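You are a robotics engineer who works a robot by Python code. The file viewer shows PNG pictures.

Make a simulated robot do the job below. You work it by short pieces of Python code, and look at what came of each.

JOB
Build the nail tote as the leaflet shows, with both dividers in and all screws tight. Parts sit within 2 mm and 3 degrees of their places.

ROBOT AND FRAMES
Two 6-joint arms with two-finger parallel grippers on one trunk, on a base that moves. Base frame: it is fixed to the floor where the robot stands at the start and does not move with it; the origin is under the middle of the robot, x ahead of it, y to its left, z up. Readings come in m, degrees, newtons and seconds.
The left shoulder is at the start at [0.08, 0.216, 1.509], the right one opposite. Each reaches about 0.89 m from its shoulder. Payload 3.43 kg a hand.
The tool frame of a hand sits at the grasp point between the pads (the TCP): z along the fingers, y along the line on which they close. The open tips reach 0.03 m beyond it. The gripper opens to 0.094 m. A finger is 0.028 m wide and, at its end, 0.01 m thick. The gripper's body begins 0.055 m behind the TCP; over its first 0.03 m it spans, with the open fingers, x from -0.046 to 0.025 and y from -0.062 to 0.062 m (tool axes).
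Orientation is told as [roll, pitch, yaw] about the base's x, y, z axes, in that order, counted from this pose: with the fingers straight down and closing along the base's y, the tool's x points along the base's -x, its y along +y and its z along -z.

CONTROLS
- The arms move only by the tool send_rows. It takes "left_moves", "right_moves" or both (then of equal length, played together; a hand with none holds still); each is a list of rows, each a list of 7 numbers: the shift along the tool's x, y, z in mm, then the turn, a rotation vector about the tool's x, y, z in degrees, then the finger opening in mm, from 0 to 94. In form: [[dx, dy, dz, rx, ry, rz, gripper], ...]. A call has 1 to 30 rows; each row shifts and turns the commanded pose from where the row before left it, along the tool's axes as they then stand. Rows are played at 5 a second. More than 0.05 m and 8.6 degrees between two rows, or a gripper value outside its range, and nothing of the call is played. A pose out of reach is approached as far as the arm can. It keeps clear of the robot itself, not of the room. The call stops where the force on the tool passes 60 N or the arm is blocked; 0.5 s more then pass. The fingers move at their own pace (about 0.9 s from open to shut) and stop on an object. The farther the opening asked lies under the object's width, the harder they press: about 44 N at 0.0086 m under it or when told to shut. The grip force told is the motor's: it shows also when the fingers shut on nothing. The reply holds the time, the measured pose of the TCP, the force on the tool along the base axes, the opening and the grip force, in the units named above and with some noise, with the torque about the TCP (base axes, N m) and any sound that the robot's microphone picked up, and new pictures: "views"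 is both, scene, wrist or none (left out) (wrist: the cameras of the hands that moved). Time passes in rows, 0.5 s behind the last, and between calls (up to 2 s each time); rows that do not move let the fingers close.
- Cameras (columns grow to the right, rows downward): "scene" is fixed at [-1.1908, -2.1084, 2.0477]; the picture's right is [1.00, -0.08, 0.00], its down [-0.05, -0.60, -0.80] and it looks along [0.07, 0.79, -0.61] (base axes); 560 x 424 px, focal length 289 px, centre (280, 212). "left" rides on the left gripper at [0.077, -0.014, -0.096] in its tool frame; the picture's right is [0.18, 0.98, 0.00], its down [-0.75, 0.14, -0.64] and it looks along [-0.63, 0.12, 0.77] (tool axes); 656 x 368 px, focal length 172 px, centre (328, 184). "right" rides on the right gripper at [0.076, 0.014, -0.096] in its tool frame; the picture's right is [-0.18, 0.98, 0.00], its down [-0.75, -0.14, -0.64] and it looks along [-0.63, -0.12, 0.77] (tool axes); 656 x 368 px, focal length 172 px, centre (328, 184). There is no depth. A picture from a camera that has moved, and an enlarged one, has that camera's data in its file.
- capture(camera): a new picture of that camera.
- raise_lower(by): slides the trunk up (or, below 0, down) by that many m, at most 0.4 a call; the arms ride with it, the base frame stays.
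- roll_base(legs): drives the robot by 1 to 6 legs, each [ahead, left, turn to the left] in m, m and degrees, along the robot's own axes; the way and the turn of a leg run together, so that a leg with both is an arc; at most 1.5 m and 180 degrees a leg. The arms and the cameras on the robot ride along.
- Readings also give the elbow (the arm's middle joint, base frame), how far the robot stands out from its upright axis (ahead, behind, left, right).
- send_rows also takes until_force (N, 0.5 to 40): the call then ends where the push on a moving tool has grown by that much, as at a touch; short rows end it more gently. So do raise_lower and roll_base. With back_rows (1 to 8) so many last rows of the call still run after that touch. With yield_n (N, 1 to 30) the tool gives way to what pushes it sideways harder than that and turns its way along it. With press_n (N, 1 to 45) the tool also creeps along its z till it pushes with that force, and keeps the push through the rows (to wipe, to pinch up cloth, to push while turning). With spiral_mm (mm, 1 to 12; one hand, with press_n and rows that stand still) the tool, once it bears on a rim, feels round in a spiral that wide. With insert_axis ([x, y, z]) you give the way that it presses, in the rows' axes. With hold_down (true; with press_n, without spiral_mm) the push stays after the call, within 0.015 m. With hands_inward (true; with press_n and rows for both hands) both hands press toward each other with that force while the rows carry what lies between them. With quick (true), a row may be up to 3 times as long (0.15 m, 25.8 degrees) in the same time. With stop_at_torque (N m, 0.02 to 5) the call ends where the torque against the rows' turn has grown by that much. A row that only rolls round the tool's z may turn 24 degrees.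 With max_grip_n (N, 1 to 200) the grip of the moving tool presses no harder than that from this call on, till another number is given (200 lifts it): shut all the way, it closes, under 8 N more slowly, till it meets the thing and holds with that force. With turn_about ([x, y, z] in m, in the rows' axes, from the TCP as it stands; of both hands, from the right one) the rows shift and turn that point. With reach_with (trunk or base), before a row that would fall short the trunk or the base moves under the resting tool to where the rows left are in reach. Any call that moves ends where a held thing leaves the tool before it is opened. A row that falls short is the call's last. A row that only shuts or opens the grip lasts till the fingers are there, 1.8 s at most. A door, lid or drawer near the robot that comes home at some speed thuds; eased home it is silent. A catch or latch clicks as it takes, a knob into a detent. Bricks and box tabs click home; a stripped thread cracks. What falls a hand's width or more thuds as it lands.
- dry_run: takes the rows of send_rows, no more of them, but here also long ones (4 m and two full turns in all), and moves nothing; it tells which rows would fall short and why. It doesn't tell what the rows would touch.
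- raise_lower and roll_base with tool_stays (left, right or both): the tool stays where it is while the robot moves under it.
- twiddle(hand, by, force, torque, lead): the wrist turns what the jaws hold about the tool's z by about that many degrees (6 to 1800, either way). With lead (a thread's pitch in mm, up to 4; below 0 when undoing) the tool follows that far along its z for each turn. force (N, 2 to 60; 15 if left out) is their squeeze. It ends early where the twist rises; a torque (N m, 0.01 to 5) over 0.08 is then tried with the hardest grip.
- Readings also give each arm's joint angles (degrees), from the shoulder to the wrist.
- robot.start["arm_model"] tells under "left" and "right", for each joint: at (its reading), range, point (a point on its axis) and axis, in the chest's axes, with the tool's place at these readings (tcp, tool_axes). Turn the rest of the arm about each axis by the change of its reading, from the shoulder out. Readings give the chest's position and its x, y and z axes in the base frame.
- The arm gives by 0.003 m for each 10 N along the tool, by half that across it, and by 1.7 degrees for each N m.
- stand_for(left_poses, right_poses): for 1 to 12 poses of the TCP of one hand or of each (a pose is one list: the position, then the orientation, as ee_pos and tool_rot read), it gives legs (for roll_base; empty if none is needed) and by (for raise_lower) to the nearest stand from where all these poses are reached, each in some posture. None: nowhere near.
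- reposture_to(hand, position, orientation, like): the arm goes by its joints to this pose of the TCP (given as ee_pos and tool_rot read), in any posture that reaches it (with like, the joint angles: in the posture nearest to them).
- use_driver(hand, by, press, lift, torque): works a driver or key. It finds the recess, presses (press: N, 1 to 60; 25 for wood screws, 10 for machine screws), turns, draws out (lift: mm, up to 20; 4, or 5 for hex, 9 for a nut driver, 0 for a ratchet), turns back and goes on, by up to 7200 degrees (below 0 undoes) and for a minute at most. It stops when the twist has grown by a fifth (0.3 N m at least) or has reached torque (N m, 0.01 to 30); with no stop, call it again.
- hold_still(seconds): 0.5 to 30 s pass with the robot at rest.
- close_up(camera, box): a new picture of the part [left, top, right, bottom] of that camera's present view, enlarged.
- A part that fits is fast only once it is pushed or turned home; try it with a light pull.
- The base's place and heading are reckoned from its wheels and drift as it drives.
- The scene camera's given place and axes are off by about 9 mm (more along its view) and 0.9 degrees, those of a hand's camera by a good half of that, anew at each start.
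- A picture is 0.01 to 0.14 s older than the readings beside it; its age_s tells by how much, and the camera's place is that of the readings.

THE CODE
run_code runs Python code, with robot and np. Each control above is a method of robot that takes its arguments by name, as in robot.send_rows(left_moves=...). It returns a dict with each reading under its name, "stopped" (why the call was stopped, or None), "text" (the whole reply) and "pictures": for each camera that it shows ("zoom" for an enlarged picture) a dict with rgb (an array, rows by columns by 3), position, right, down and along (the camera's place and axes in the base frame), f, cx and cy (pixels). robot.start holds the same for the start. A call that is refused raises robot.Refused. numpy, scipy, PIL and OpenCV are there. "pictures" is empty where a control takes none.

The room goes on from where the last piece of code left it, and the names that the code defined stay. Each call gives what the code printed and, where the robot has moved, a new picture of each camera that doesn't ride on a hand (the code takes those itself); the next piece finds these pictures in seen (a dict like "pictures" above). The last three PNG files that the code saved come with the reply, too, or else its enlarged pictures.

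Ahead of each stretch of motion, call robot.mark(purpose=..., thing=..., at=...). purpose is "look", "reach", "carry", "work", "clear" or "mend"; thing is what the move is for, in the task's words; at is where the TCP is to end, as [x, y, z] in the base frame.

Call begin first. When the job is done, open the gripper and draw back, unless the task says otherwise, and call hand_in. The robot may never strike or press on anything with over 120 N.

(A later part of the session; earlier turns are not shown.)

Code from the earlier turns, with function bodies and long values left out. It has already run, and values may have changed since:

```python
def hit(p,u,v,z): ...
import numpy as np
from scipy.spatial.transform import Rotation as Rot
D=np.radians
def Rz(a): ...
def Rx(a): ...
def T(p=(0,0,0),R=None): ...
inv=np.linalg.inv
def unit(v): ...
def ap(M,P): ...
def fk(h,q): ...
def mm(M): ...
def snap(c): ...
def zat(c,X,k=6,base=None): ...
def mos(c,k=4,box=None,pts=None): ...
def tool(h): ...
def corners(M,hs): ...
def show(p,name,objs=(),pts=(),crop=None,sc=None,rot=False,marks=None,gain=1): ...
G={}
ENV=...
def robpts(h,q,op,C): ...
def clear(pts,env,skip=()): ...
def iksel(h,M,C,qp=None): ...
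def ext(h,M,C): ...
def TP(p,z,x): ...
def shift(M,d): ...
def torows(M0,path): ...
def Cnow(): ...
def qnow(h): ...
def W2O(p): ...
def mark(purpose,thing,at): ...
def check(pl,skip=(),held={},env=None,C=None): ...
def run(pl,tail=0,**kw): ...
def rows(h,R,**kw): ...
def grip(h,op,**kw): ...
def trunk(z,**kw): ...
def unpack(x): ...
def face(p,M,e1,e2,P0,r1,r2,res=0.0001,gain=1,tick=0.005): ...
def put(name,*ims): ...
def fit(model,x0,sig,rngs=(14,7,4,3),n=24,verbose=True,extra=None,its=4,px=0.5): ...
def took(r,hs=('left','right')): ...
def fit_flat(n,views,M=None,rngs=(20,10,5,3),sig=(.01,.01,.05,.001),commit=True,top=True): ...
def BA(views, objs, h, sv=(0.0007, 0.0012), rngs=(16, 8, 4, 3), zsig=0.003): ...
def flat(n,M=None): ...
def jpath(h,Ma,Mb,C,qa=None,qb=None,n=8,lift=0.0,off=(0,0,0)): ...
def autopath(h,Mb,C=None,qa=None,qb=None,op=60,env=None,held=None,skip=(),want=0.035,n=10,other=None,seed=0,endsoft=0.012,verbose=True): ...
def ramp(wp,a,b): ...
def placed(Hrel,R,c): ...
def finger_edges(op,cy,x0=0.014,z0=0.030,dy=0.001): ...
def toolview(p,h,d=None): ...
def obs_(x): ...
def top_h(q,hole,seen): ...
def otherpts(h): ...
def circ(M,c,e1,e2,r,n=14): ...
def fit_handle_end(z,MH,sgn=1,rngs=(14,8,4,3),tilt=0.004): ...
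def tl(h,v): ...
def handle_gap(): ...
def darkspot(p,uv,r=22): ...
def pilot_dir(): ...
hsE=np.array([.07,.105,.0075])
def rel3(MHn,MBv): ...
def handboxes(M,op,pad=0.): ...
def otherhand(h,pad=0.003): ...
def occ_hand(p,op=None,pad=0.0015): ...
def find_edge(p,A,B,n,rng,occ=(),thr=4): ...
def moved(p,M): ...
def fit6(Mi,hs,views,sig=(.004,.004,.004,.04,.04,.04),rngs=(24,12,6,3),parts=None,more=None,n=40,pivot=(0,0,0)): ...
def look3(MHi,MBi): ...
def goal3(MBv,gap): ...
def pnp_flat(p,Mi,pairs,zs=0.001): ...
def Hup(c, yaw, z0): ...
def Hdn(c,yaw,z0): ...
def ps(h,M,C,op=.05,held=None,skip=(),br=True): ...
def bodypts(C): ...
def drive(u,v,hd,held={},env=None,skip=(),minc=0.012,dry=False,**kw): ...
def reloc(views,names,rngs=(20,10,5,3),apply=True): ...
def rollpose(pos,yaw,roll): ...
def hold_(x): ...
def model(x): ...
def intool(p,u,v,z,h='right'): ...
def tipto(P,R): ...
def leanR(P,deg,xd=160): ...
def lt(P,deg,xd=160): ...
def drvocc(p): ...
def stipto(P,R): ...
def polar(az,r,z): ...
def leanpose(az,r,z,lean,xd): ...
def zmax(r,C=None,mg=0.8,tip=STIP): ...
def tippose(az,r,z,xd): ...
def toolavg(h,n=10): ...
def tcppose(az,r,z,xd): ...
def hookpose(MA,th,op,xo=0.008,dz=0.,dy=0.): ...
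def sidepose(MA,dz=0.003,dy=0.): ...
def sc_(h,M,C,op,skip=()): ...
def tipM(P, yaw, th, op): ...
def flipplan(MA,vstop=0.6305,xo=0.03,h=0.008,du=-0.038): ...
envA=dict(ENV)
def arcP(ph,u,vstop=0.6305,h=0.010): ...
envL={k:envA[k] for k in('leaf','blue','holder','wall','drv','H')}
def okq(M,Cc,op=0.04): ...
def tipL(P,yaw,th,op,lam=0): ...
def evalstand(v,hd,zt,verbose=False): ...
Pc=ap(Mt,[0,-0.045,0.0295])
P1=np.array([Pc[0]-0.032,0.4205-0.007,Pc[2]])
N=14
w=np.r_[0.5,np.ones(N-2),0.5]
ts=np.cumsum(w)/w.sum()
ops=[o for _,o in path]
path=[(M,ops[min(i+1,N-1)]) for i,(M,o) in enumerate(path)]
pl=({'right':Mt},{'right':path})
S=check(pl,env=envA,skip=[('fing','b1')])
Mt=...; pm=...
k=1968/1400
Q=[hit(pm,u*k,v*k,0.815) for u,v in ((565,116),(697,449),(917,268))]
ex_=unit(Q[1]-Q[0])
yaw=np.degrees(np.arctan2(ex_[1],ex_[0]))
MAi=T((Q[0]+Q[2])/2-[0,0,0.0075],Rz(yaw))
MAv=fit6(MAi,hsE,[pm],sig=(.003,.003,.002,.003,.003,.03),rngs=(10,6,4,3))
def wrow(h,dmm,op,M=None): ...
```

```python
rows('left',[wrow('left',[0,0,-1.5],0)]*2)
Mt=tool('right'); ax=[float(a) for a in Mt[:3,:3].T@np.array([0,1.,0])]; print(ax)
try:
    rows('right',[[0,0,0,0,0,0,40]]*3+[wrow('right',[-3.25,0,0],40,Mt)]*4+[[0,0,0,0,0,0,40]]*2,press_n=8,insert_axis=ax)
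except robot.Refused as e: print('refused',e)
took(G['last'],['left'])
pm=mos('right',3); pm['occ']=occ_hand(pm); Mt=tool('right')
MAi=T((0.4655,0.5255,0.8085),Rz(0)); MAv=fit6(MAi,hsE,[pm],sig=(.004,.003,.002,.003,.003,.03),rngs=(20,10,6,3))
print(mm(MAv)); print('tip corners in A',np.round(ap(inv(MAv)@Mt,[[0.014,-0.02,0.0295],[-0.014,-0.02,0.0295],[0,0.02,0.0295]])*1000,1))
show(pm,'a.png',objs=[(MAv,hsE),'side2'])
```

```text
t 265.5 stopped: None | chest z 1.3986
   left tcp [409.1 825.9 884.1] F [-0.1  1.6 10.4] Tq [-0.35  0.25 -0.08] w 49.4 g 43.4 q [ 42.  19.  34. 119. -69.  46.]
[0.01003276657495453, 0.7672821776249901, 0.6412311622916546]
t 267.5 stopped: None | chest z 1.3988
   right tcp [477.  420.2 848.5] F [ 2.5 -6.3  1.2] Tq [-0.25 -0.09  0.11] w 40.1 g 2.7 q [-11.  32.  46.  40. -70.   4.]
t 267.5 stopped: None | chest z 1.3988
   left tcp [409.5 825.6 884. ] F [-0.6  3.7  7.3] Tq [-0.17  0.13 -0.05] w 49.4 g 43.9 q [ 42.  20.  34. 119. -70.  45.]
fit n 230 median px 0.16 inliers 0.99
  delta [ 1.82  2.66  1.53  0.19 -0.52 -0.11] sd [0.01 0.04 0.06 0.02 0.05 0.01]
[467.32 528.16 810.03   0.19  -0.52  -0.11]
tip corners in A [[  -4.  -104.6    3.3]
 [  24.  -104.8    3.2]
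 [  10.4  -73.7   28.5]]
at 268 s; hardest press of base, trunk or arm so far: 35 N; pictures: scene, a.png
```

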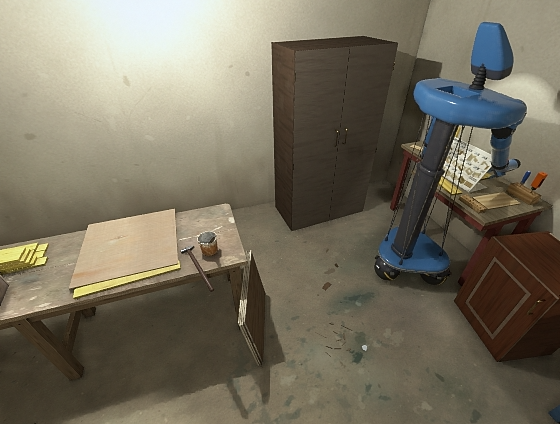

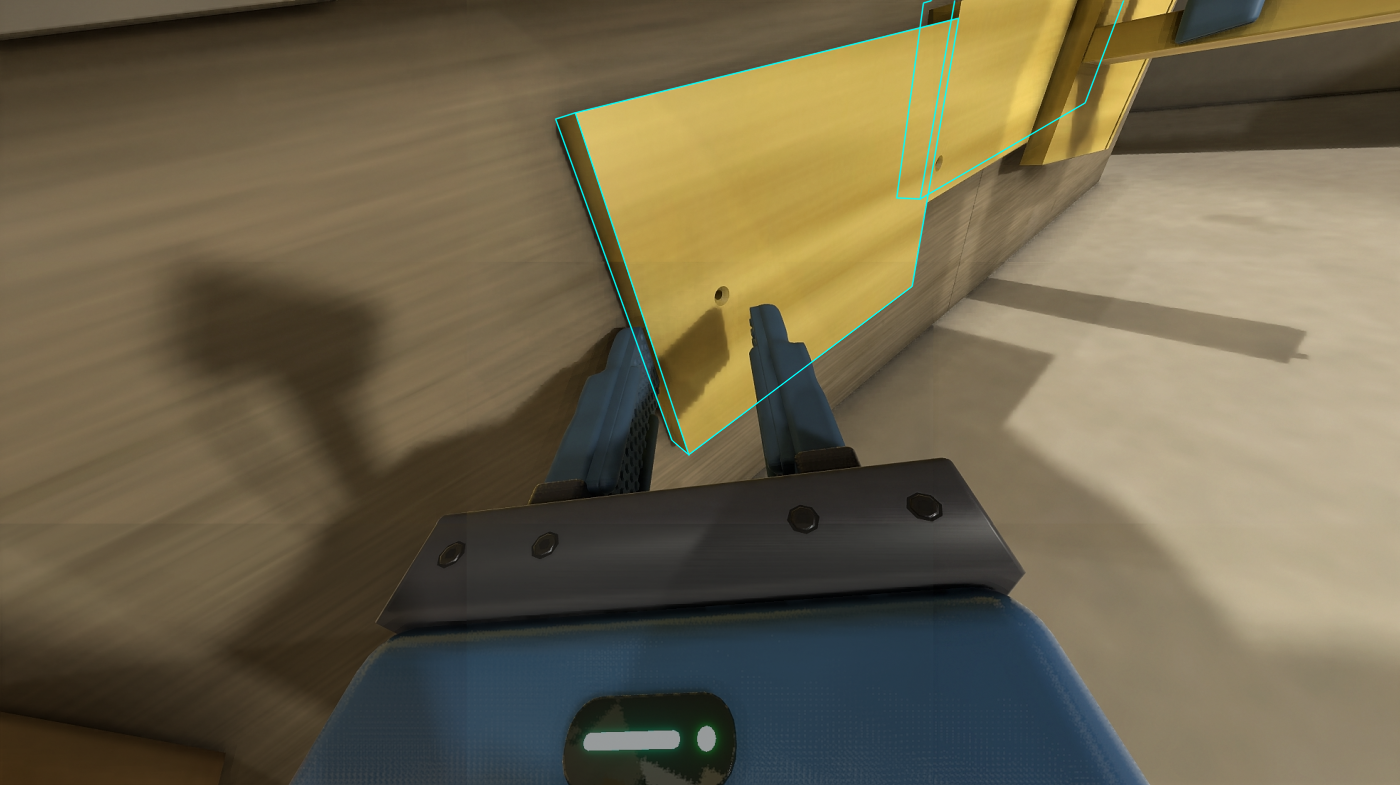

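```python
Pc=ap(Mt,[0,-0.02,0.0295]); M_arc0=Mt.copy()
def TH(ph): return np.interp(ph,[0,10,20,30,40,50,60,75,90],[40,43,47,49,46,34,20,7,0])
def LAM(ph): return np.interp(ph,[0,68,90],[0,0,21])
def arcM(ph):
    P=Pc+arcP(ph,0,h=0.0107)-arcP(0,0,h=0.0107)+[0.001*min(1,ph/2.),0,0]
    return tipL(P,-0.3,TH(ph),40,LAM(ph))
full=[(arcM(a),40) for a in np.arange(2.5,90.1,2.5)]
S=check(({'right':Mt},{'right':full}),env=envA,skip=[('fing','b1')])
print([(int(clear(robpts('right',q,0.04,Cnow()),envL)[0]*1000),int(ext('right',M,Cnow())*1000)) for q,(M,o) in zip(S['right']['qs'],full)] if S['right'] else None)
def arcrun(p0,p1,phs,F=8,tail=1):
    R=torows(arcM(p0),[(arcM(a),40) for a in phs])+[[0,0,0,0,0,0,40]]*tail
    pm_=(p0+p1)/2; ax=arcM(pm_)[:3,:3].T@np.array([0,np.cos(D(pm_+2.9)),-np.sin(D(pm_+2.9))])
    return rows('right',R,press_n=F,insert_axis=[float(a) for a in ax])
if S['right']:
    rows('left',[wrow('left',[0,0,-1.5],0)])
    arcrun(0,12,[0.7,2,4,7,10,12])
    pm=mos('right',3); show(pm,'a.png'); show(snap('left'),'b.png')
```

```text
right 36 rows; margin 20.1 (24, array([-29.,  46.,  58.,  15., -95.,  36.])) max step 4 ext 0.673 clear (0.0096, ('fore', 'leaf'), 16) end q [-46.  60.  33. -16. -80.  51.]
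   arms apart (0.1738, ('fing', 'fing'), 35)
[(27, 651), (29, 647), (30, 642), (30, 638), (32, 634), (32, 630), (32, 627), (32, 623), (30, 620), (29, 617), (27, 614), (25, 611), (22, 608), (18, 605), (15, 602), (12, 600), (9, 598), (9, 597), (11, 598), (17, 600), (24, 603), (32, 608), (42, 615), (51, 623), (58, 629), (67, 637), (75, 645), (72, 648), (68, 650), (63, 653), (58, 654), (53, 656), (47, 659), (41, 663), (35, 667), (28, 672)]
t 268.1 stopped: None | chest z 1.3987
   left tcp [409.2 826.7 883.5] F [-3.3  1.9 13. ] Tq [-0.32  0.17 -0.03] w 49.4 g 44.4 q [ 42.  20.  33. 120. -70.  45.]
t 269.7 stopped: None | chest z 1.3986
   right tcp [476.2 422.4 890.9] F [ 0.7 -9.3  1. ] Tq [-0.38 -0.03  0.12] w 40.3 g 3.3 q [-10.  29.  57.  43. -77.   8.]
at 270 s; hardest press of base, trunk or arm so far: 35 N; pictures: scene, a.png, b.png
```

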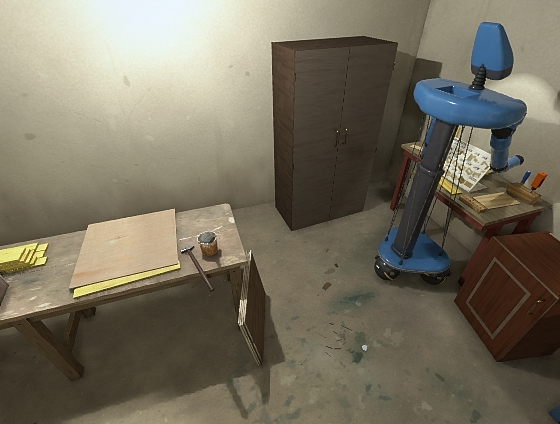

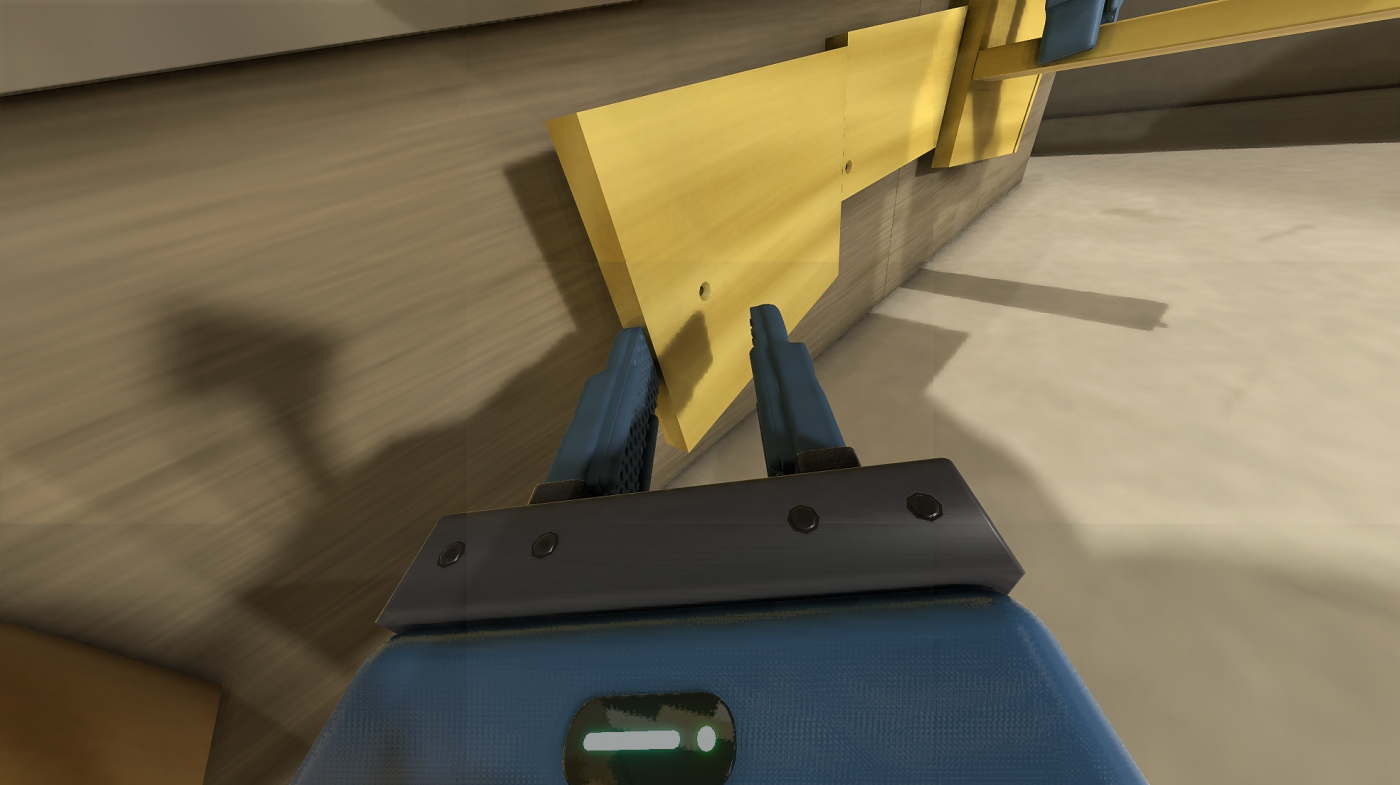

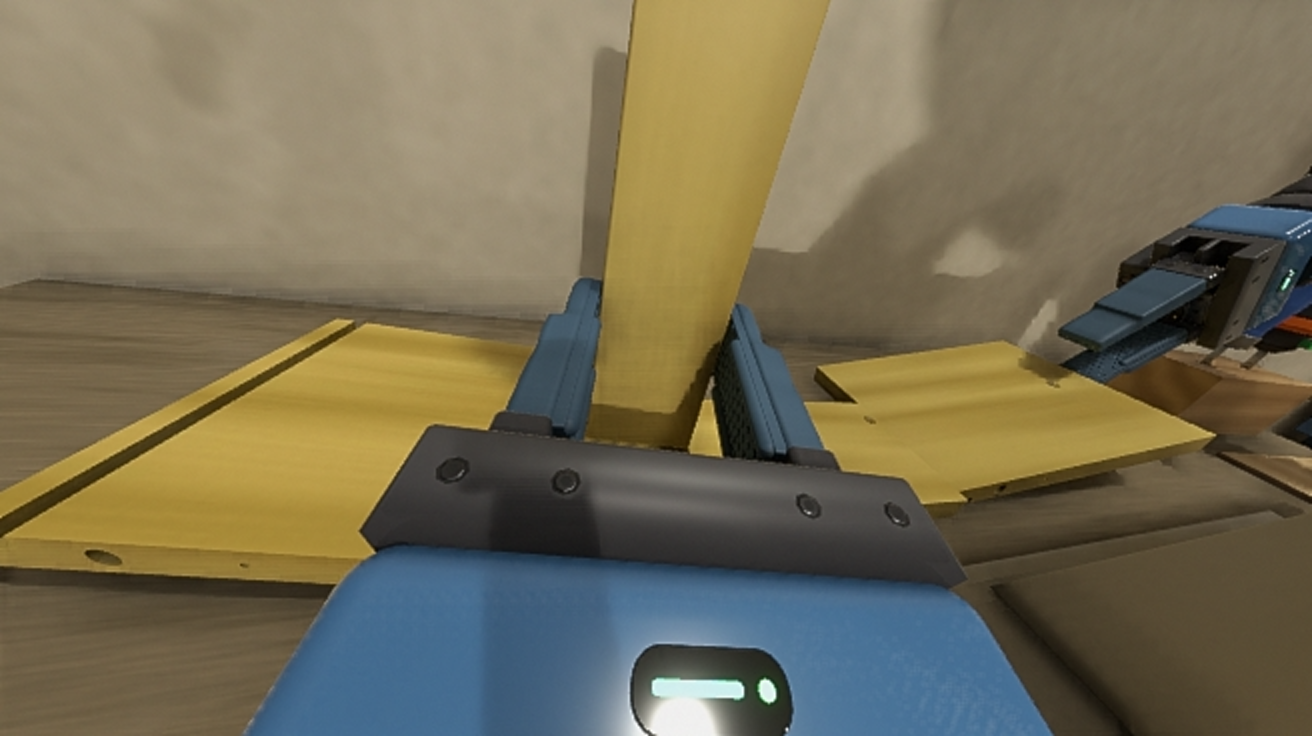

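```python
def Apose(ph,u=0.4673,vstop=0.632,yaw=-0.1):
    f=np.array([u,vstop-0.015*np.sin(D(ph)),0.8015]); R=Rz(yaw)@Rx(-ph); return T(f+R@[0,-0.105,0.0075],R)
def lookA(ph,name='a.png',sig=(.004,.003,.003,.02,.006,.02)):
    pm=mos('right',3); pm['occ']=occ_hand(pm); Mt=tool('right')
    M=fit6(Apose(ph),hsE,[pm],sig=sig,rngs=(14,8,5,3))
    print(mm(M),'tip in A',np.round(ap(inv(M)@Mt,[[0.014,-0.02,0.0295],[-0.014,-0.02,0.0295]])*1000,1).tolist()); show(pm,name,objs=[(M,hsE)]); return M
lookA(12)
C=Cnow()
for tab in ([40,43,47,49,46,40,34,27,20,7,0],[40,43,47,50,49,45,39,30,20,7,0],[40,43,47,52,52,48,42,32,20,7,0],[40,43,42,30,15,10,8,6,5,3,0]):
    TH=lambda ph,tab=tab:np.interp(ph,[0,10,20,30,40,45,50,55,60,75,90],tab)
    print([int(1000*clear(robpts('right',iksel('right',arcM(a),C,qnow('right')),0.04,C),envL)[0]) for a in np.arange(25,62,2.5)])
```

```text
fit n 236 median px 0.11 inliers 0.99
  delta [-0.52  1.4   0.9   0.46 -0.16 -0.05] sd [0.01 0.06 0.05 0.02 0.04 0.01]
[466.6  529.29 831.26 -11.54  -0.15  -0.13] tip in A [[-3.9, -104.0, 3.7], [24.1, -104.3, 3.7]]
[29, 27, 26, 22, 19, 15, 13, 10, 10, 12, 18, 25, 33, 43, 52]
[30, 29, 28, 25, 22, 19, 16, 12, 10, 11, 12, 20, 29, 40, 52]
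[32, 32, 31, 28, 26, 23, 20, 15, 11, 10, 11, 17, 26, 39, 52]
[5, 0, 0, 2, 8, 18, 26, 33, 41, 48, 53, 56, 59, 62, 65]
at 270 s; hardest press of base, trunk or arm so far: 35 N; pictures: a.png
```

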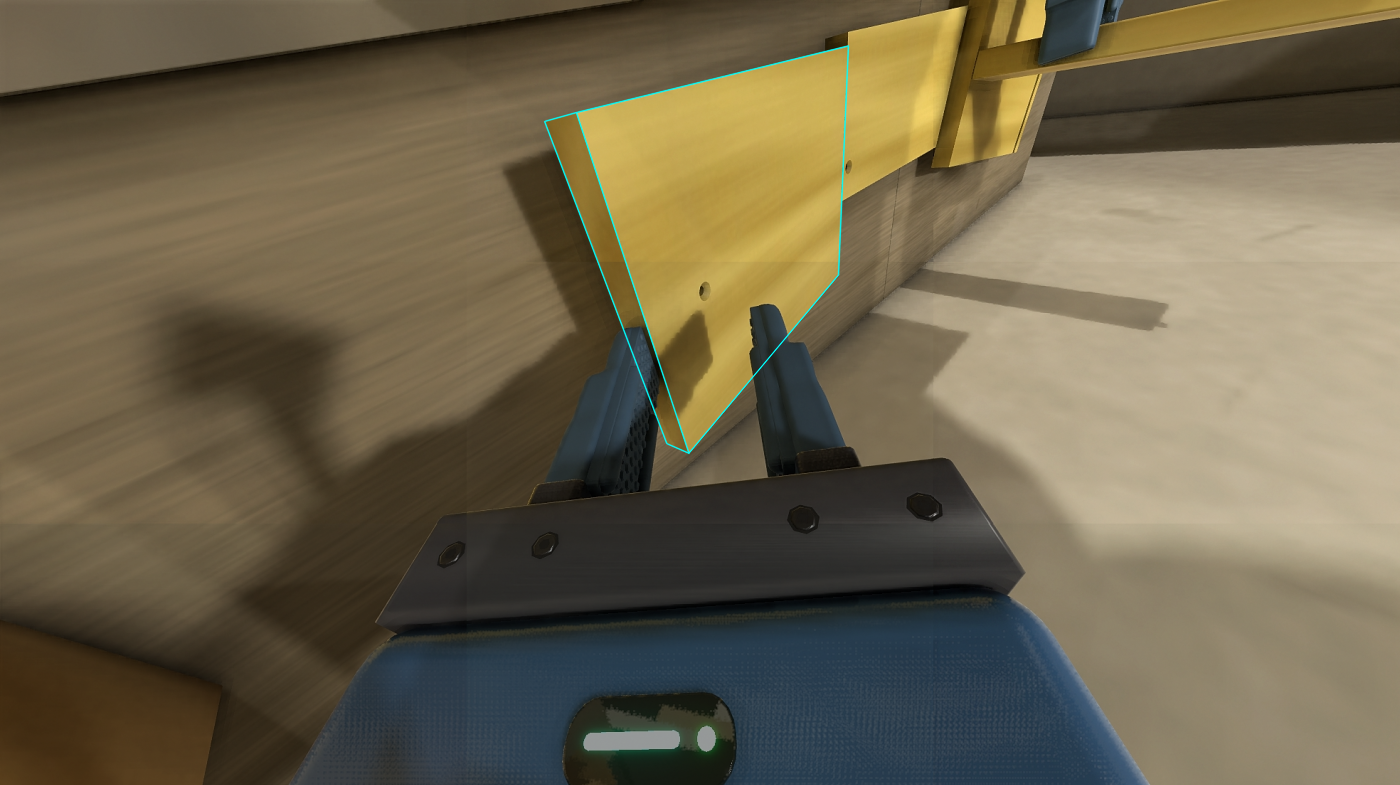

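```python
TH=lambda ph:np.interp(ph,[0,10,20,30,40,45,50,55,60,75,90],[40,43,47,49,46,40,34,27,20,7,0])
arcrun(12,36,[13.5,16.5,20,23.5,27,30.5,34,36])
lookA(36)
LC=ap(ENV['leaf'][0],[0,-0.21,0.158]); print(LC)
s=snap('scene'); zs=zat('scene',LC,6,s); S_,E_,W_,M_,F_=fk('right',qnow('right')); show(zs,'b.png',pts=[LC,ap(Cnow(),E_),ap(Cnow(),W_)])
```

```text
t 271.9 stopped: None | chest z 1.3976
   right tcp [477.5 459.  968.9] F [ 2.  -4.8  2.6] Tq [-0.14 -0.02  0.03] w 39.7 g 0.8 q [-13.  30.  68.  45. -83.  18.]
fit n 271 median px 0.11 inliers 1.00
  delta [ 0.35  4.21  4.23  0.07 -0.38  0.04] sd [0.02 0.09 0.03 0.01 0.02 0.01]
[467.52 548.54 870.23 -35.93  -0.33   0.06] tip in A [[-3.9, -103.4, 4.1], [24.1, -103.6, 3.8]]
[0.3322 0.3184 1.0718]
at 272 s; hardest press of base, trunk or arm so far: 35 N; pictures: scene, a.png, b.png
```

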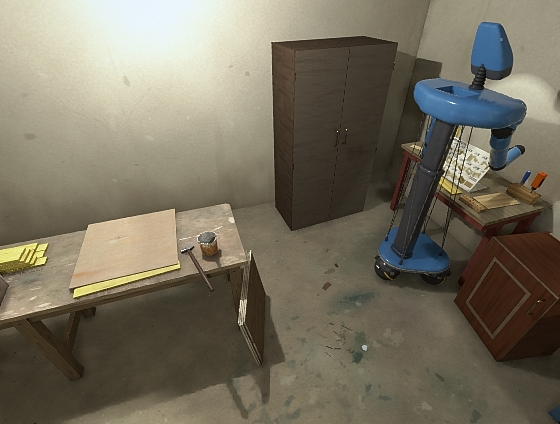

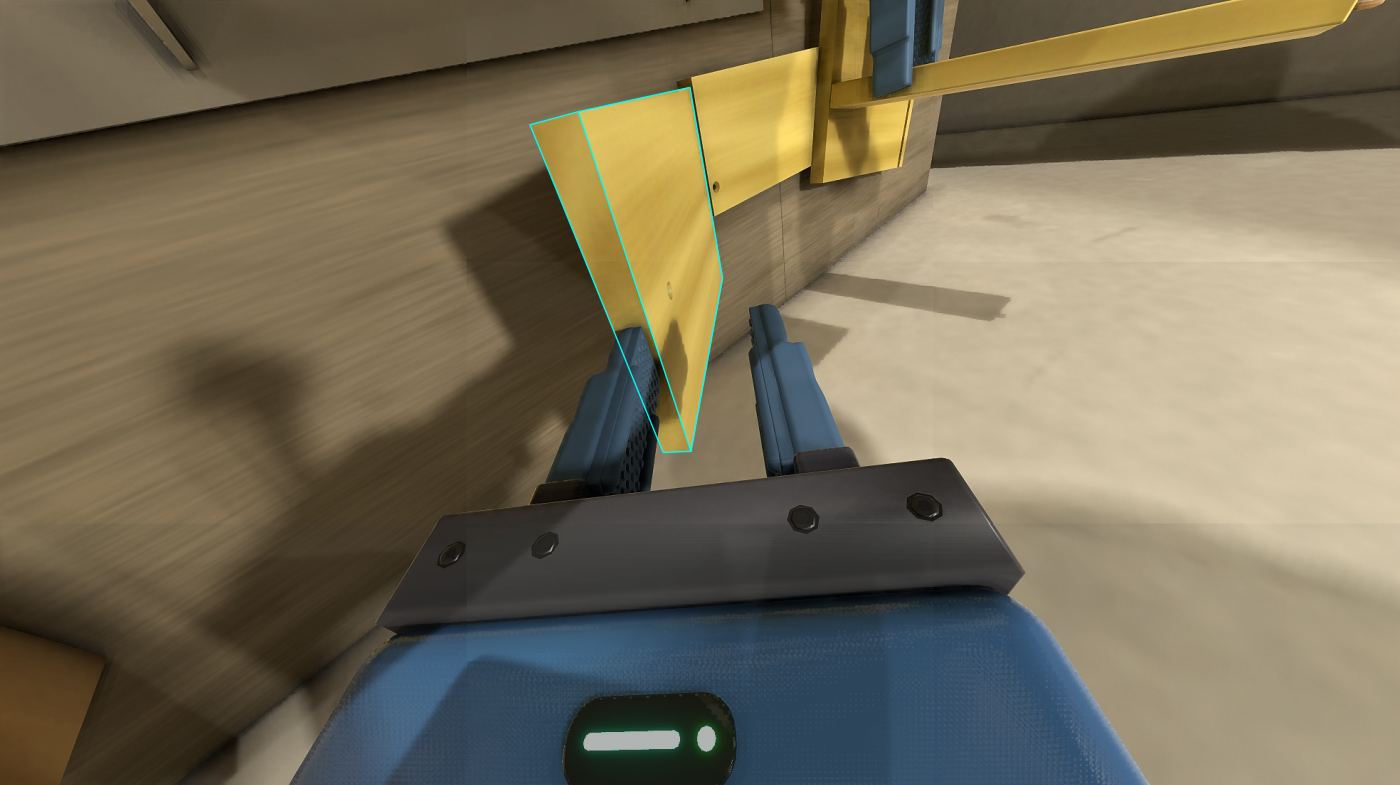

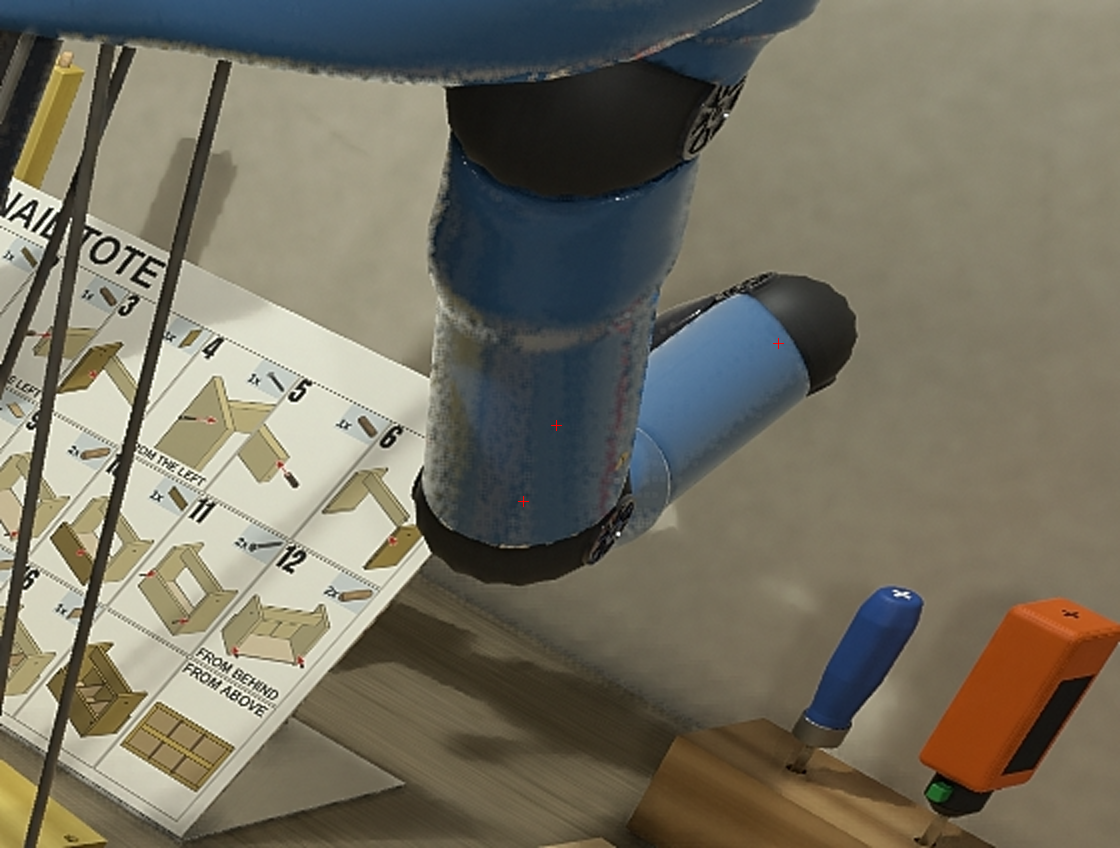

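```python
Mq=Apose(36)@T((0,0,0)); Mq=T((0.46752,0.54854,0.87023),Rot.from_rotvec(np.radians([-35.93,-0.33,0.06])).as_matrix())
print(np.round(corners(Mq,hsE),4))
f_=ap(Mq,[-0.07,0.105,0])
z=zat('left',f_,6); show(z,'a.png',gain=1.2)
z=zat('right',f_,8); show(z,'b.png',gain=1.2)
z=zat('left',ap(Mq,[0.04,0.105,0]),6); show(z,'c.png',gain=1.2)
```

```text
[[0.3975 0.4589 0.9254]
 [0.3974 0.4677 0.9376]
 [0.3976 0.629  0.8022]
 [0.3976 0.6378 0.8143]
 [0.5375 0.4593 0.9261]
 [0.5374 0.4681 0.9383]
 [0.5376 0.6294 0.8029]
 [0.5376 0.6382 0.815 ]]
at 272 s; hardest press of base, trunk or arm so far: 35 N; pictures: a.png, b.png, c.png
```

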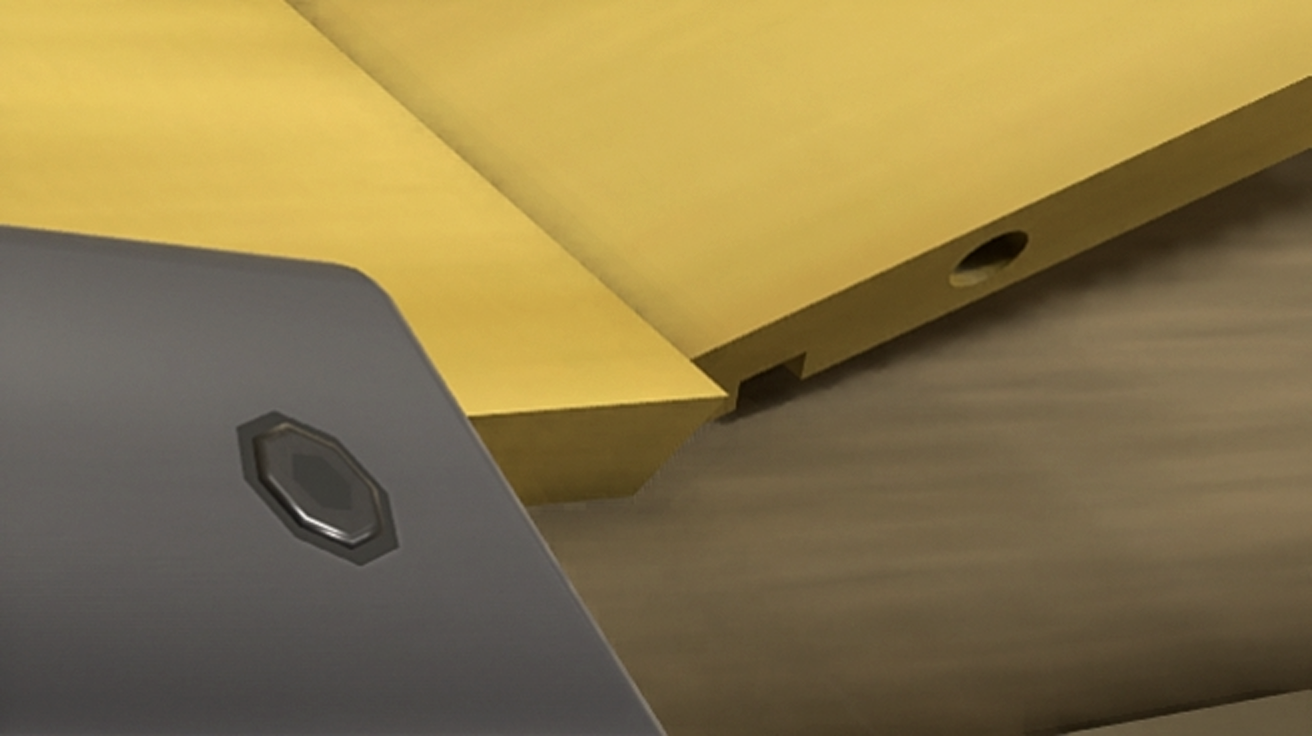

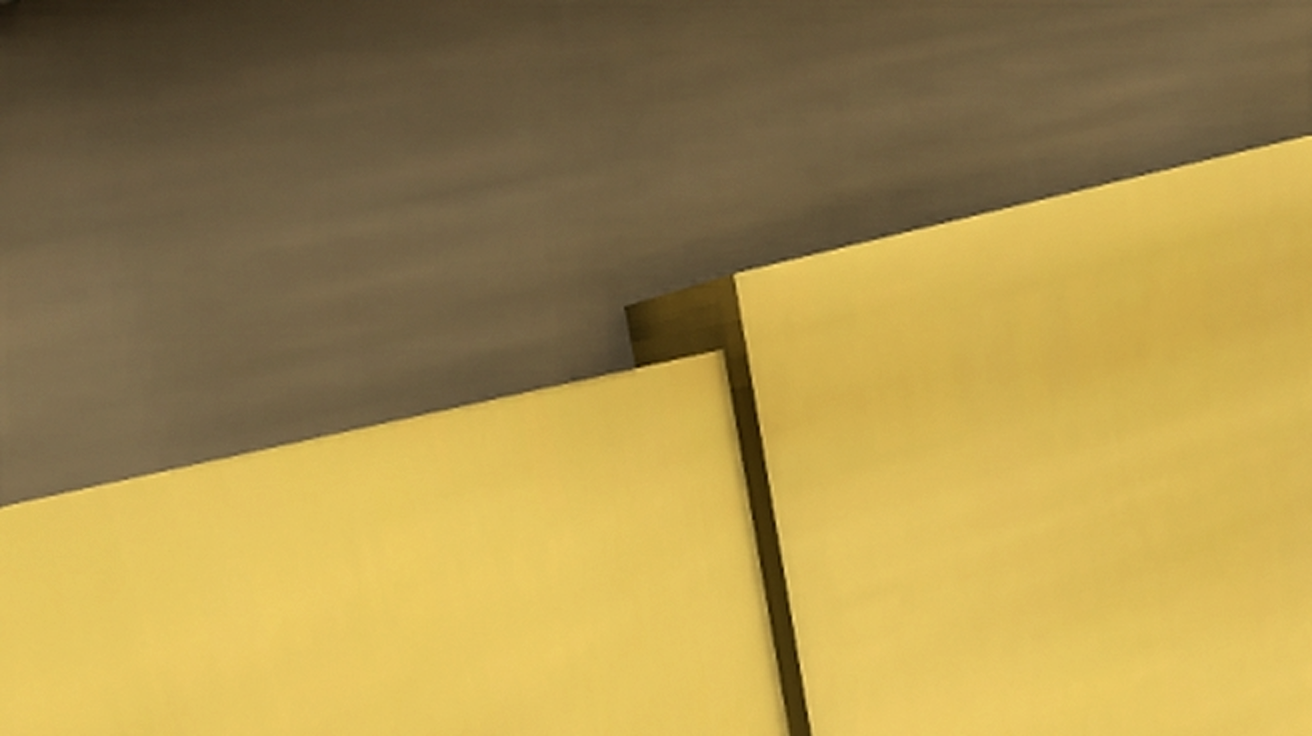

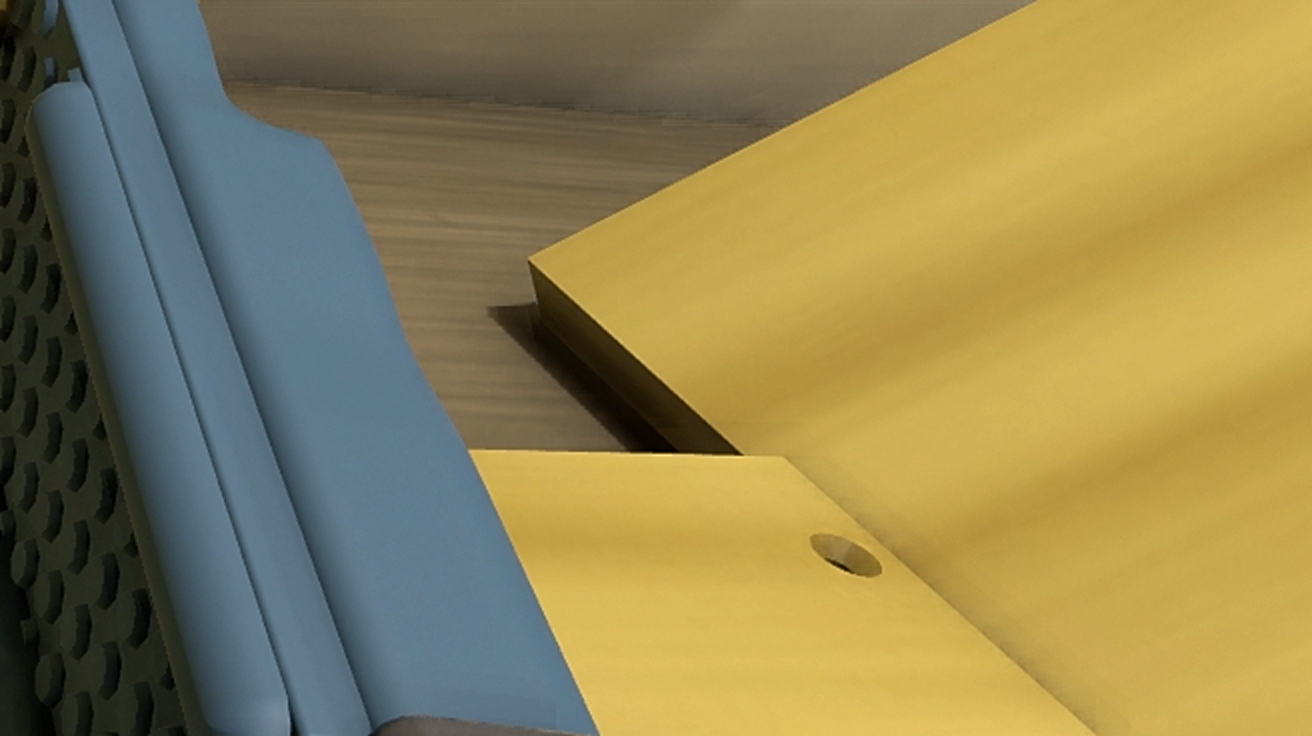

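```python
arcrun(36,70,[37.5,40.5,43.5,46.5,49.5,52.5,55.5,58.5,62,65.5,68.5,70],F=7)
took(G['last'],['left'])
Apose0=Apose; Apose=lambda ph:Apose0(ph,vstop=0.638)
Mq=lookA(70); print(np.round(corners(Mq,hsE),4)[[2,3,6,7]]); show(snap('left'),'b.png',objs=[(Mq,hsE)])
```

```text
t 274.8 stopped: None | chest z 1.3986
   right tcp [ 476.7  580.  1035.9] F [ 0.3 -2.4  5.6] Tq [-0.13  0.09  0.  ] w 39.7 g 0.6 q [-34.  54.  46.   8. -92.  39.]
t 274.8 stopped: None | chest z 1.3986
   left tcp [407.7 827.5 882.4] F [-0.9  3.7 10.5] Tq [-0.27  0.02 -0.02] w 49.4 g 43.4 q [ 42.  20.  32. 120. -70.  44.]
fit n 351 median px 0.29 inliers 0.91
  delta [-0.13 -0.34  2.5  -0.34 -0.51  0.  ] sd [0.01 0.08 0.04 0.02 0.03 0.01]
[467.12 597.28 903.9  -70.34  -0.38   0.23] tip in A [[-3.5, -103.6, 4.0], [24.5, -104.5, 3.7]]
[[0.3972 0.6251 0.8023]
 [0.3971 0.6392 0.8073]
 [0.5372 0.626  0.8027]
 [0.5371 0.6401 0.8078]]
at 275 s; hardest press of base, trunk or arm so far: 35 N; pictures: scene, a.png, b.png
```

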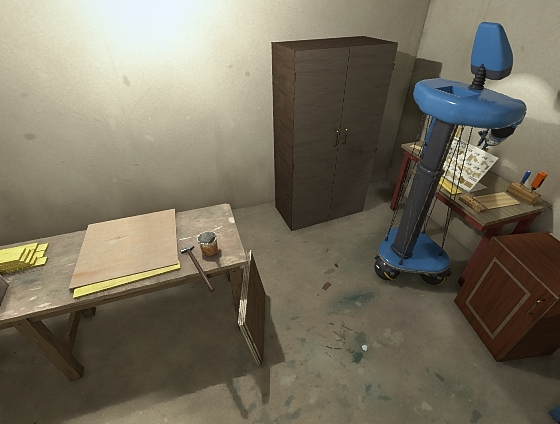

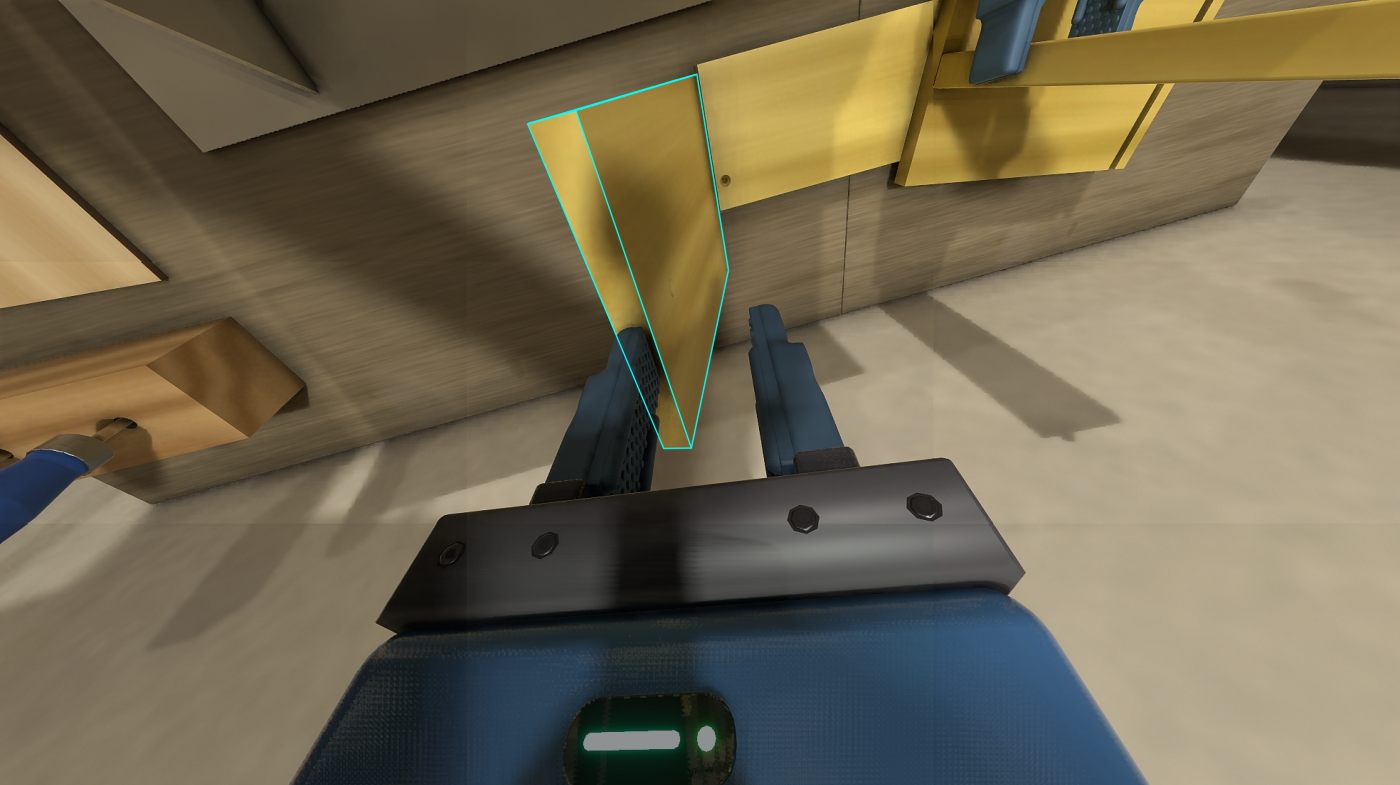

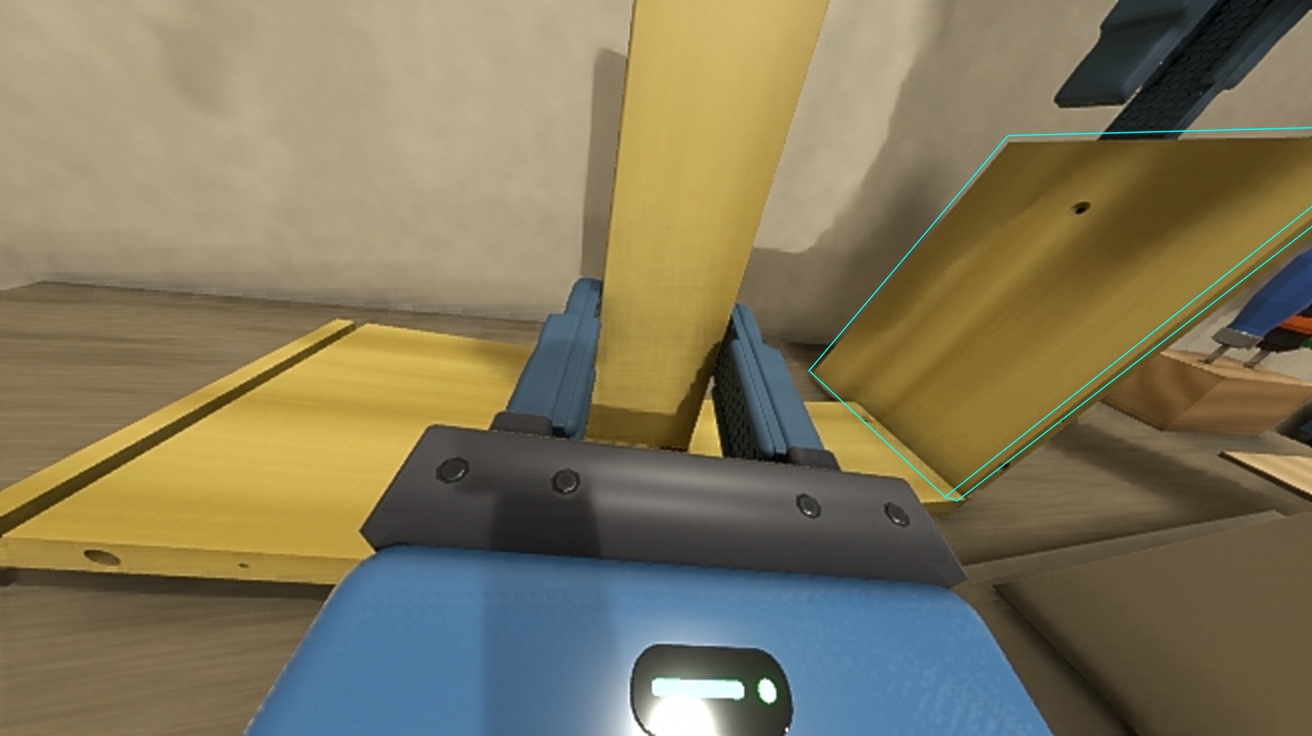

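```python
Mt=tool('right'); off=Mt[:3,3]-arcM(70)[:3,3]; print(off*1000, mm(inv(arcM(70))@Mt))
l70=LAM(70); LAM=lambda ph:np.interp(ph,[0,68,70,90],[0,0,l70,23])
C=Cnow(); phs=[71.5,74,77,80,83,85.5,87.5,89,89.5]
for a in phs:
    M=shift(arcM(a),off); q=iksel('right',M,C,qnow('right')); print(a,round(ext('right',M,C),3),np.round(q),clear(robpts('right',q,0.04,C),envA))
print(robot.dry_run(right_moves=torows(arcM(70),[(arcM(a),40) for a in phs]))['text'])
```

```text
[-0.3633  8.6278 -0.6648] [0.43 8.33 2.33 0.37 0.03 0.51]
71.5 0.656 [-35.  54.  46.   6. -91.  39.] (0.0689, ('cam', 'leaf'))
74 0.658 [-37.  55.  44.   2. -90.  41.] (0.0638, ('cam', 'leaf'))
77 0.66 [-39.  56.  43.  -2. -88.  42.] (0.0572, ('cam', 'leaf'))
80 0.661 [-41.  57.  42.  -5. -87.  44.] (0.0502, ('cam', 'leaf'))
83 0.665 [-42.  58.  40.  -9. -84.  46.] (0.0426, ('cam', 'leaf'))
85.5 0.668 [-44.  59.  37. -12. -82.  48.] (0.0358, ('cam', 'leaf'))
87.5 0.671 [-45.  60.  34. -15. -80.  50.] (0.0301, ('cam', 'leaf'))
89 0.674 [-46.  61.  32. -17. -78.  51.] (0.0256, ('cam', 'leaf'))
89.5 0.675 [-46.  61.  31. -17. -78.  52.] (0.0241, ('cam', 'leaf'))
every row is in reach
at 275 s; hardest press of base, trunk or arm so far: 35 N; pictures: scene
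```

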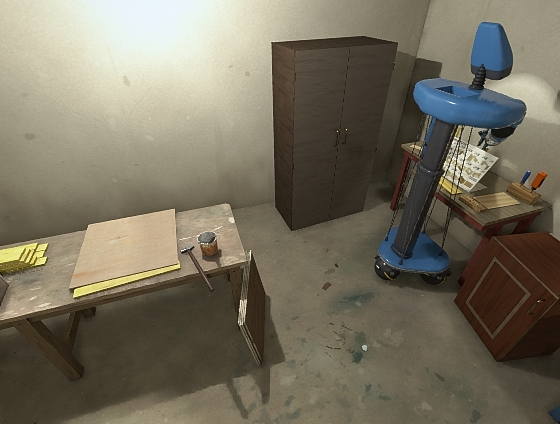

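```python
arcrun(70,89.5,phs,F=6)
Apose=lambda ph:Apose0(ph,vstop=0.640)
Mq=lookA(90); print(np.round(corners(Mq,hsE),4)); pl_=mos('left',3,box=(380,0,656,270)); pl_['occ']=occ_hand(pl_)+otherhand('right')
Mq2=fit6(shift(Mq,[0,-0.004,-0.0025]),hsE,[pl_],sig=(.004,.004,.004,.03,.01,.02),rngs=(14,8,5,3)); print(mm(Mq2)); show(pl_,'b.png',objs=[(Mq2,hsE)])
```

```text
t 277.0 stopped: None | chest z 1.3986
   right tcp [ 463.6  657.9 1041.4] F [-1.3 -0.   5.8] Tq [-0.1   0.1  -0.05] w 39.6 g 0.3 q [-46.  63.  28. -17. -77.  53.]
fit n 241 median px 0.13 inliers 1.00
  delta [-2.77  1.54  0.23 -0.62 -0.64 -0.04] sd [0.06 0.11 0.04 0.02 0.02 0.03]
[464.55 632.73 904.96 -90.61  -0.46   0.39] tip in A [[-2.9, -103.8, 4.1], [23.1, -114.4, 3.6]]
[[0.3945 0.6257 1.01  ]
 [0.3944 0.6407 1.0098]
 [0.3947 0.6234 0.8   ]
 [0.3946 0.6384 0.7998]
 [0.5345 0.627  1.0101]
 [0.5344 0.642  1.0099]
 [0.5347 0.6248 0.8001]
 [0.5346 0.6398 0.7999]]
fit n 275 median px 0.16 inliers 0.96
  delta [-0.24 -2.02  0.13 -0.47  0.42  0.22] sd [0.06 0.04 0.11 0.05 0.04 0.02]
[464.3  628.88 904.48 -91.08   0.04   0.23]
at 277 s; hardest press of base, trunk or arm so far: 35 N; pictures: scene, a.png, b.png
```

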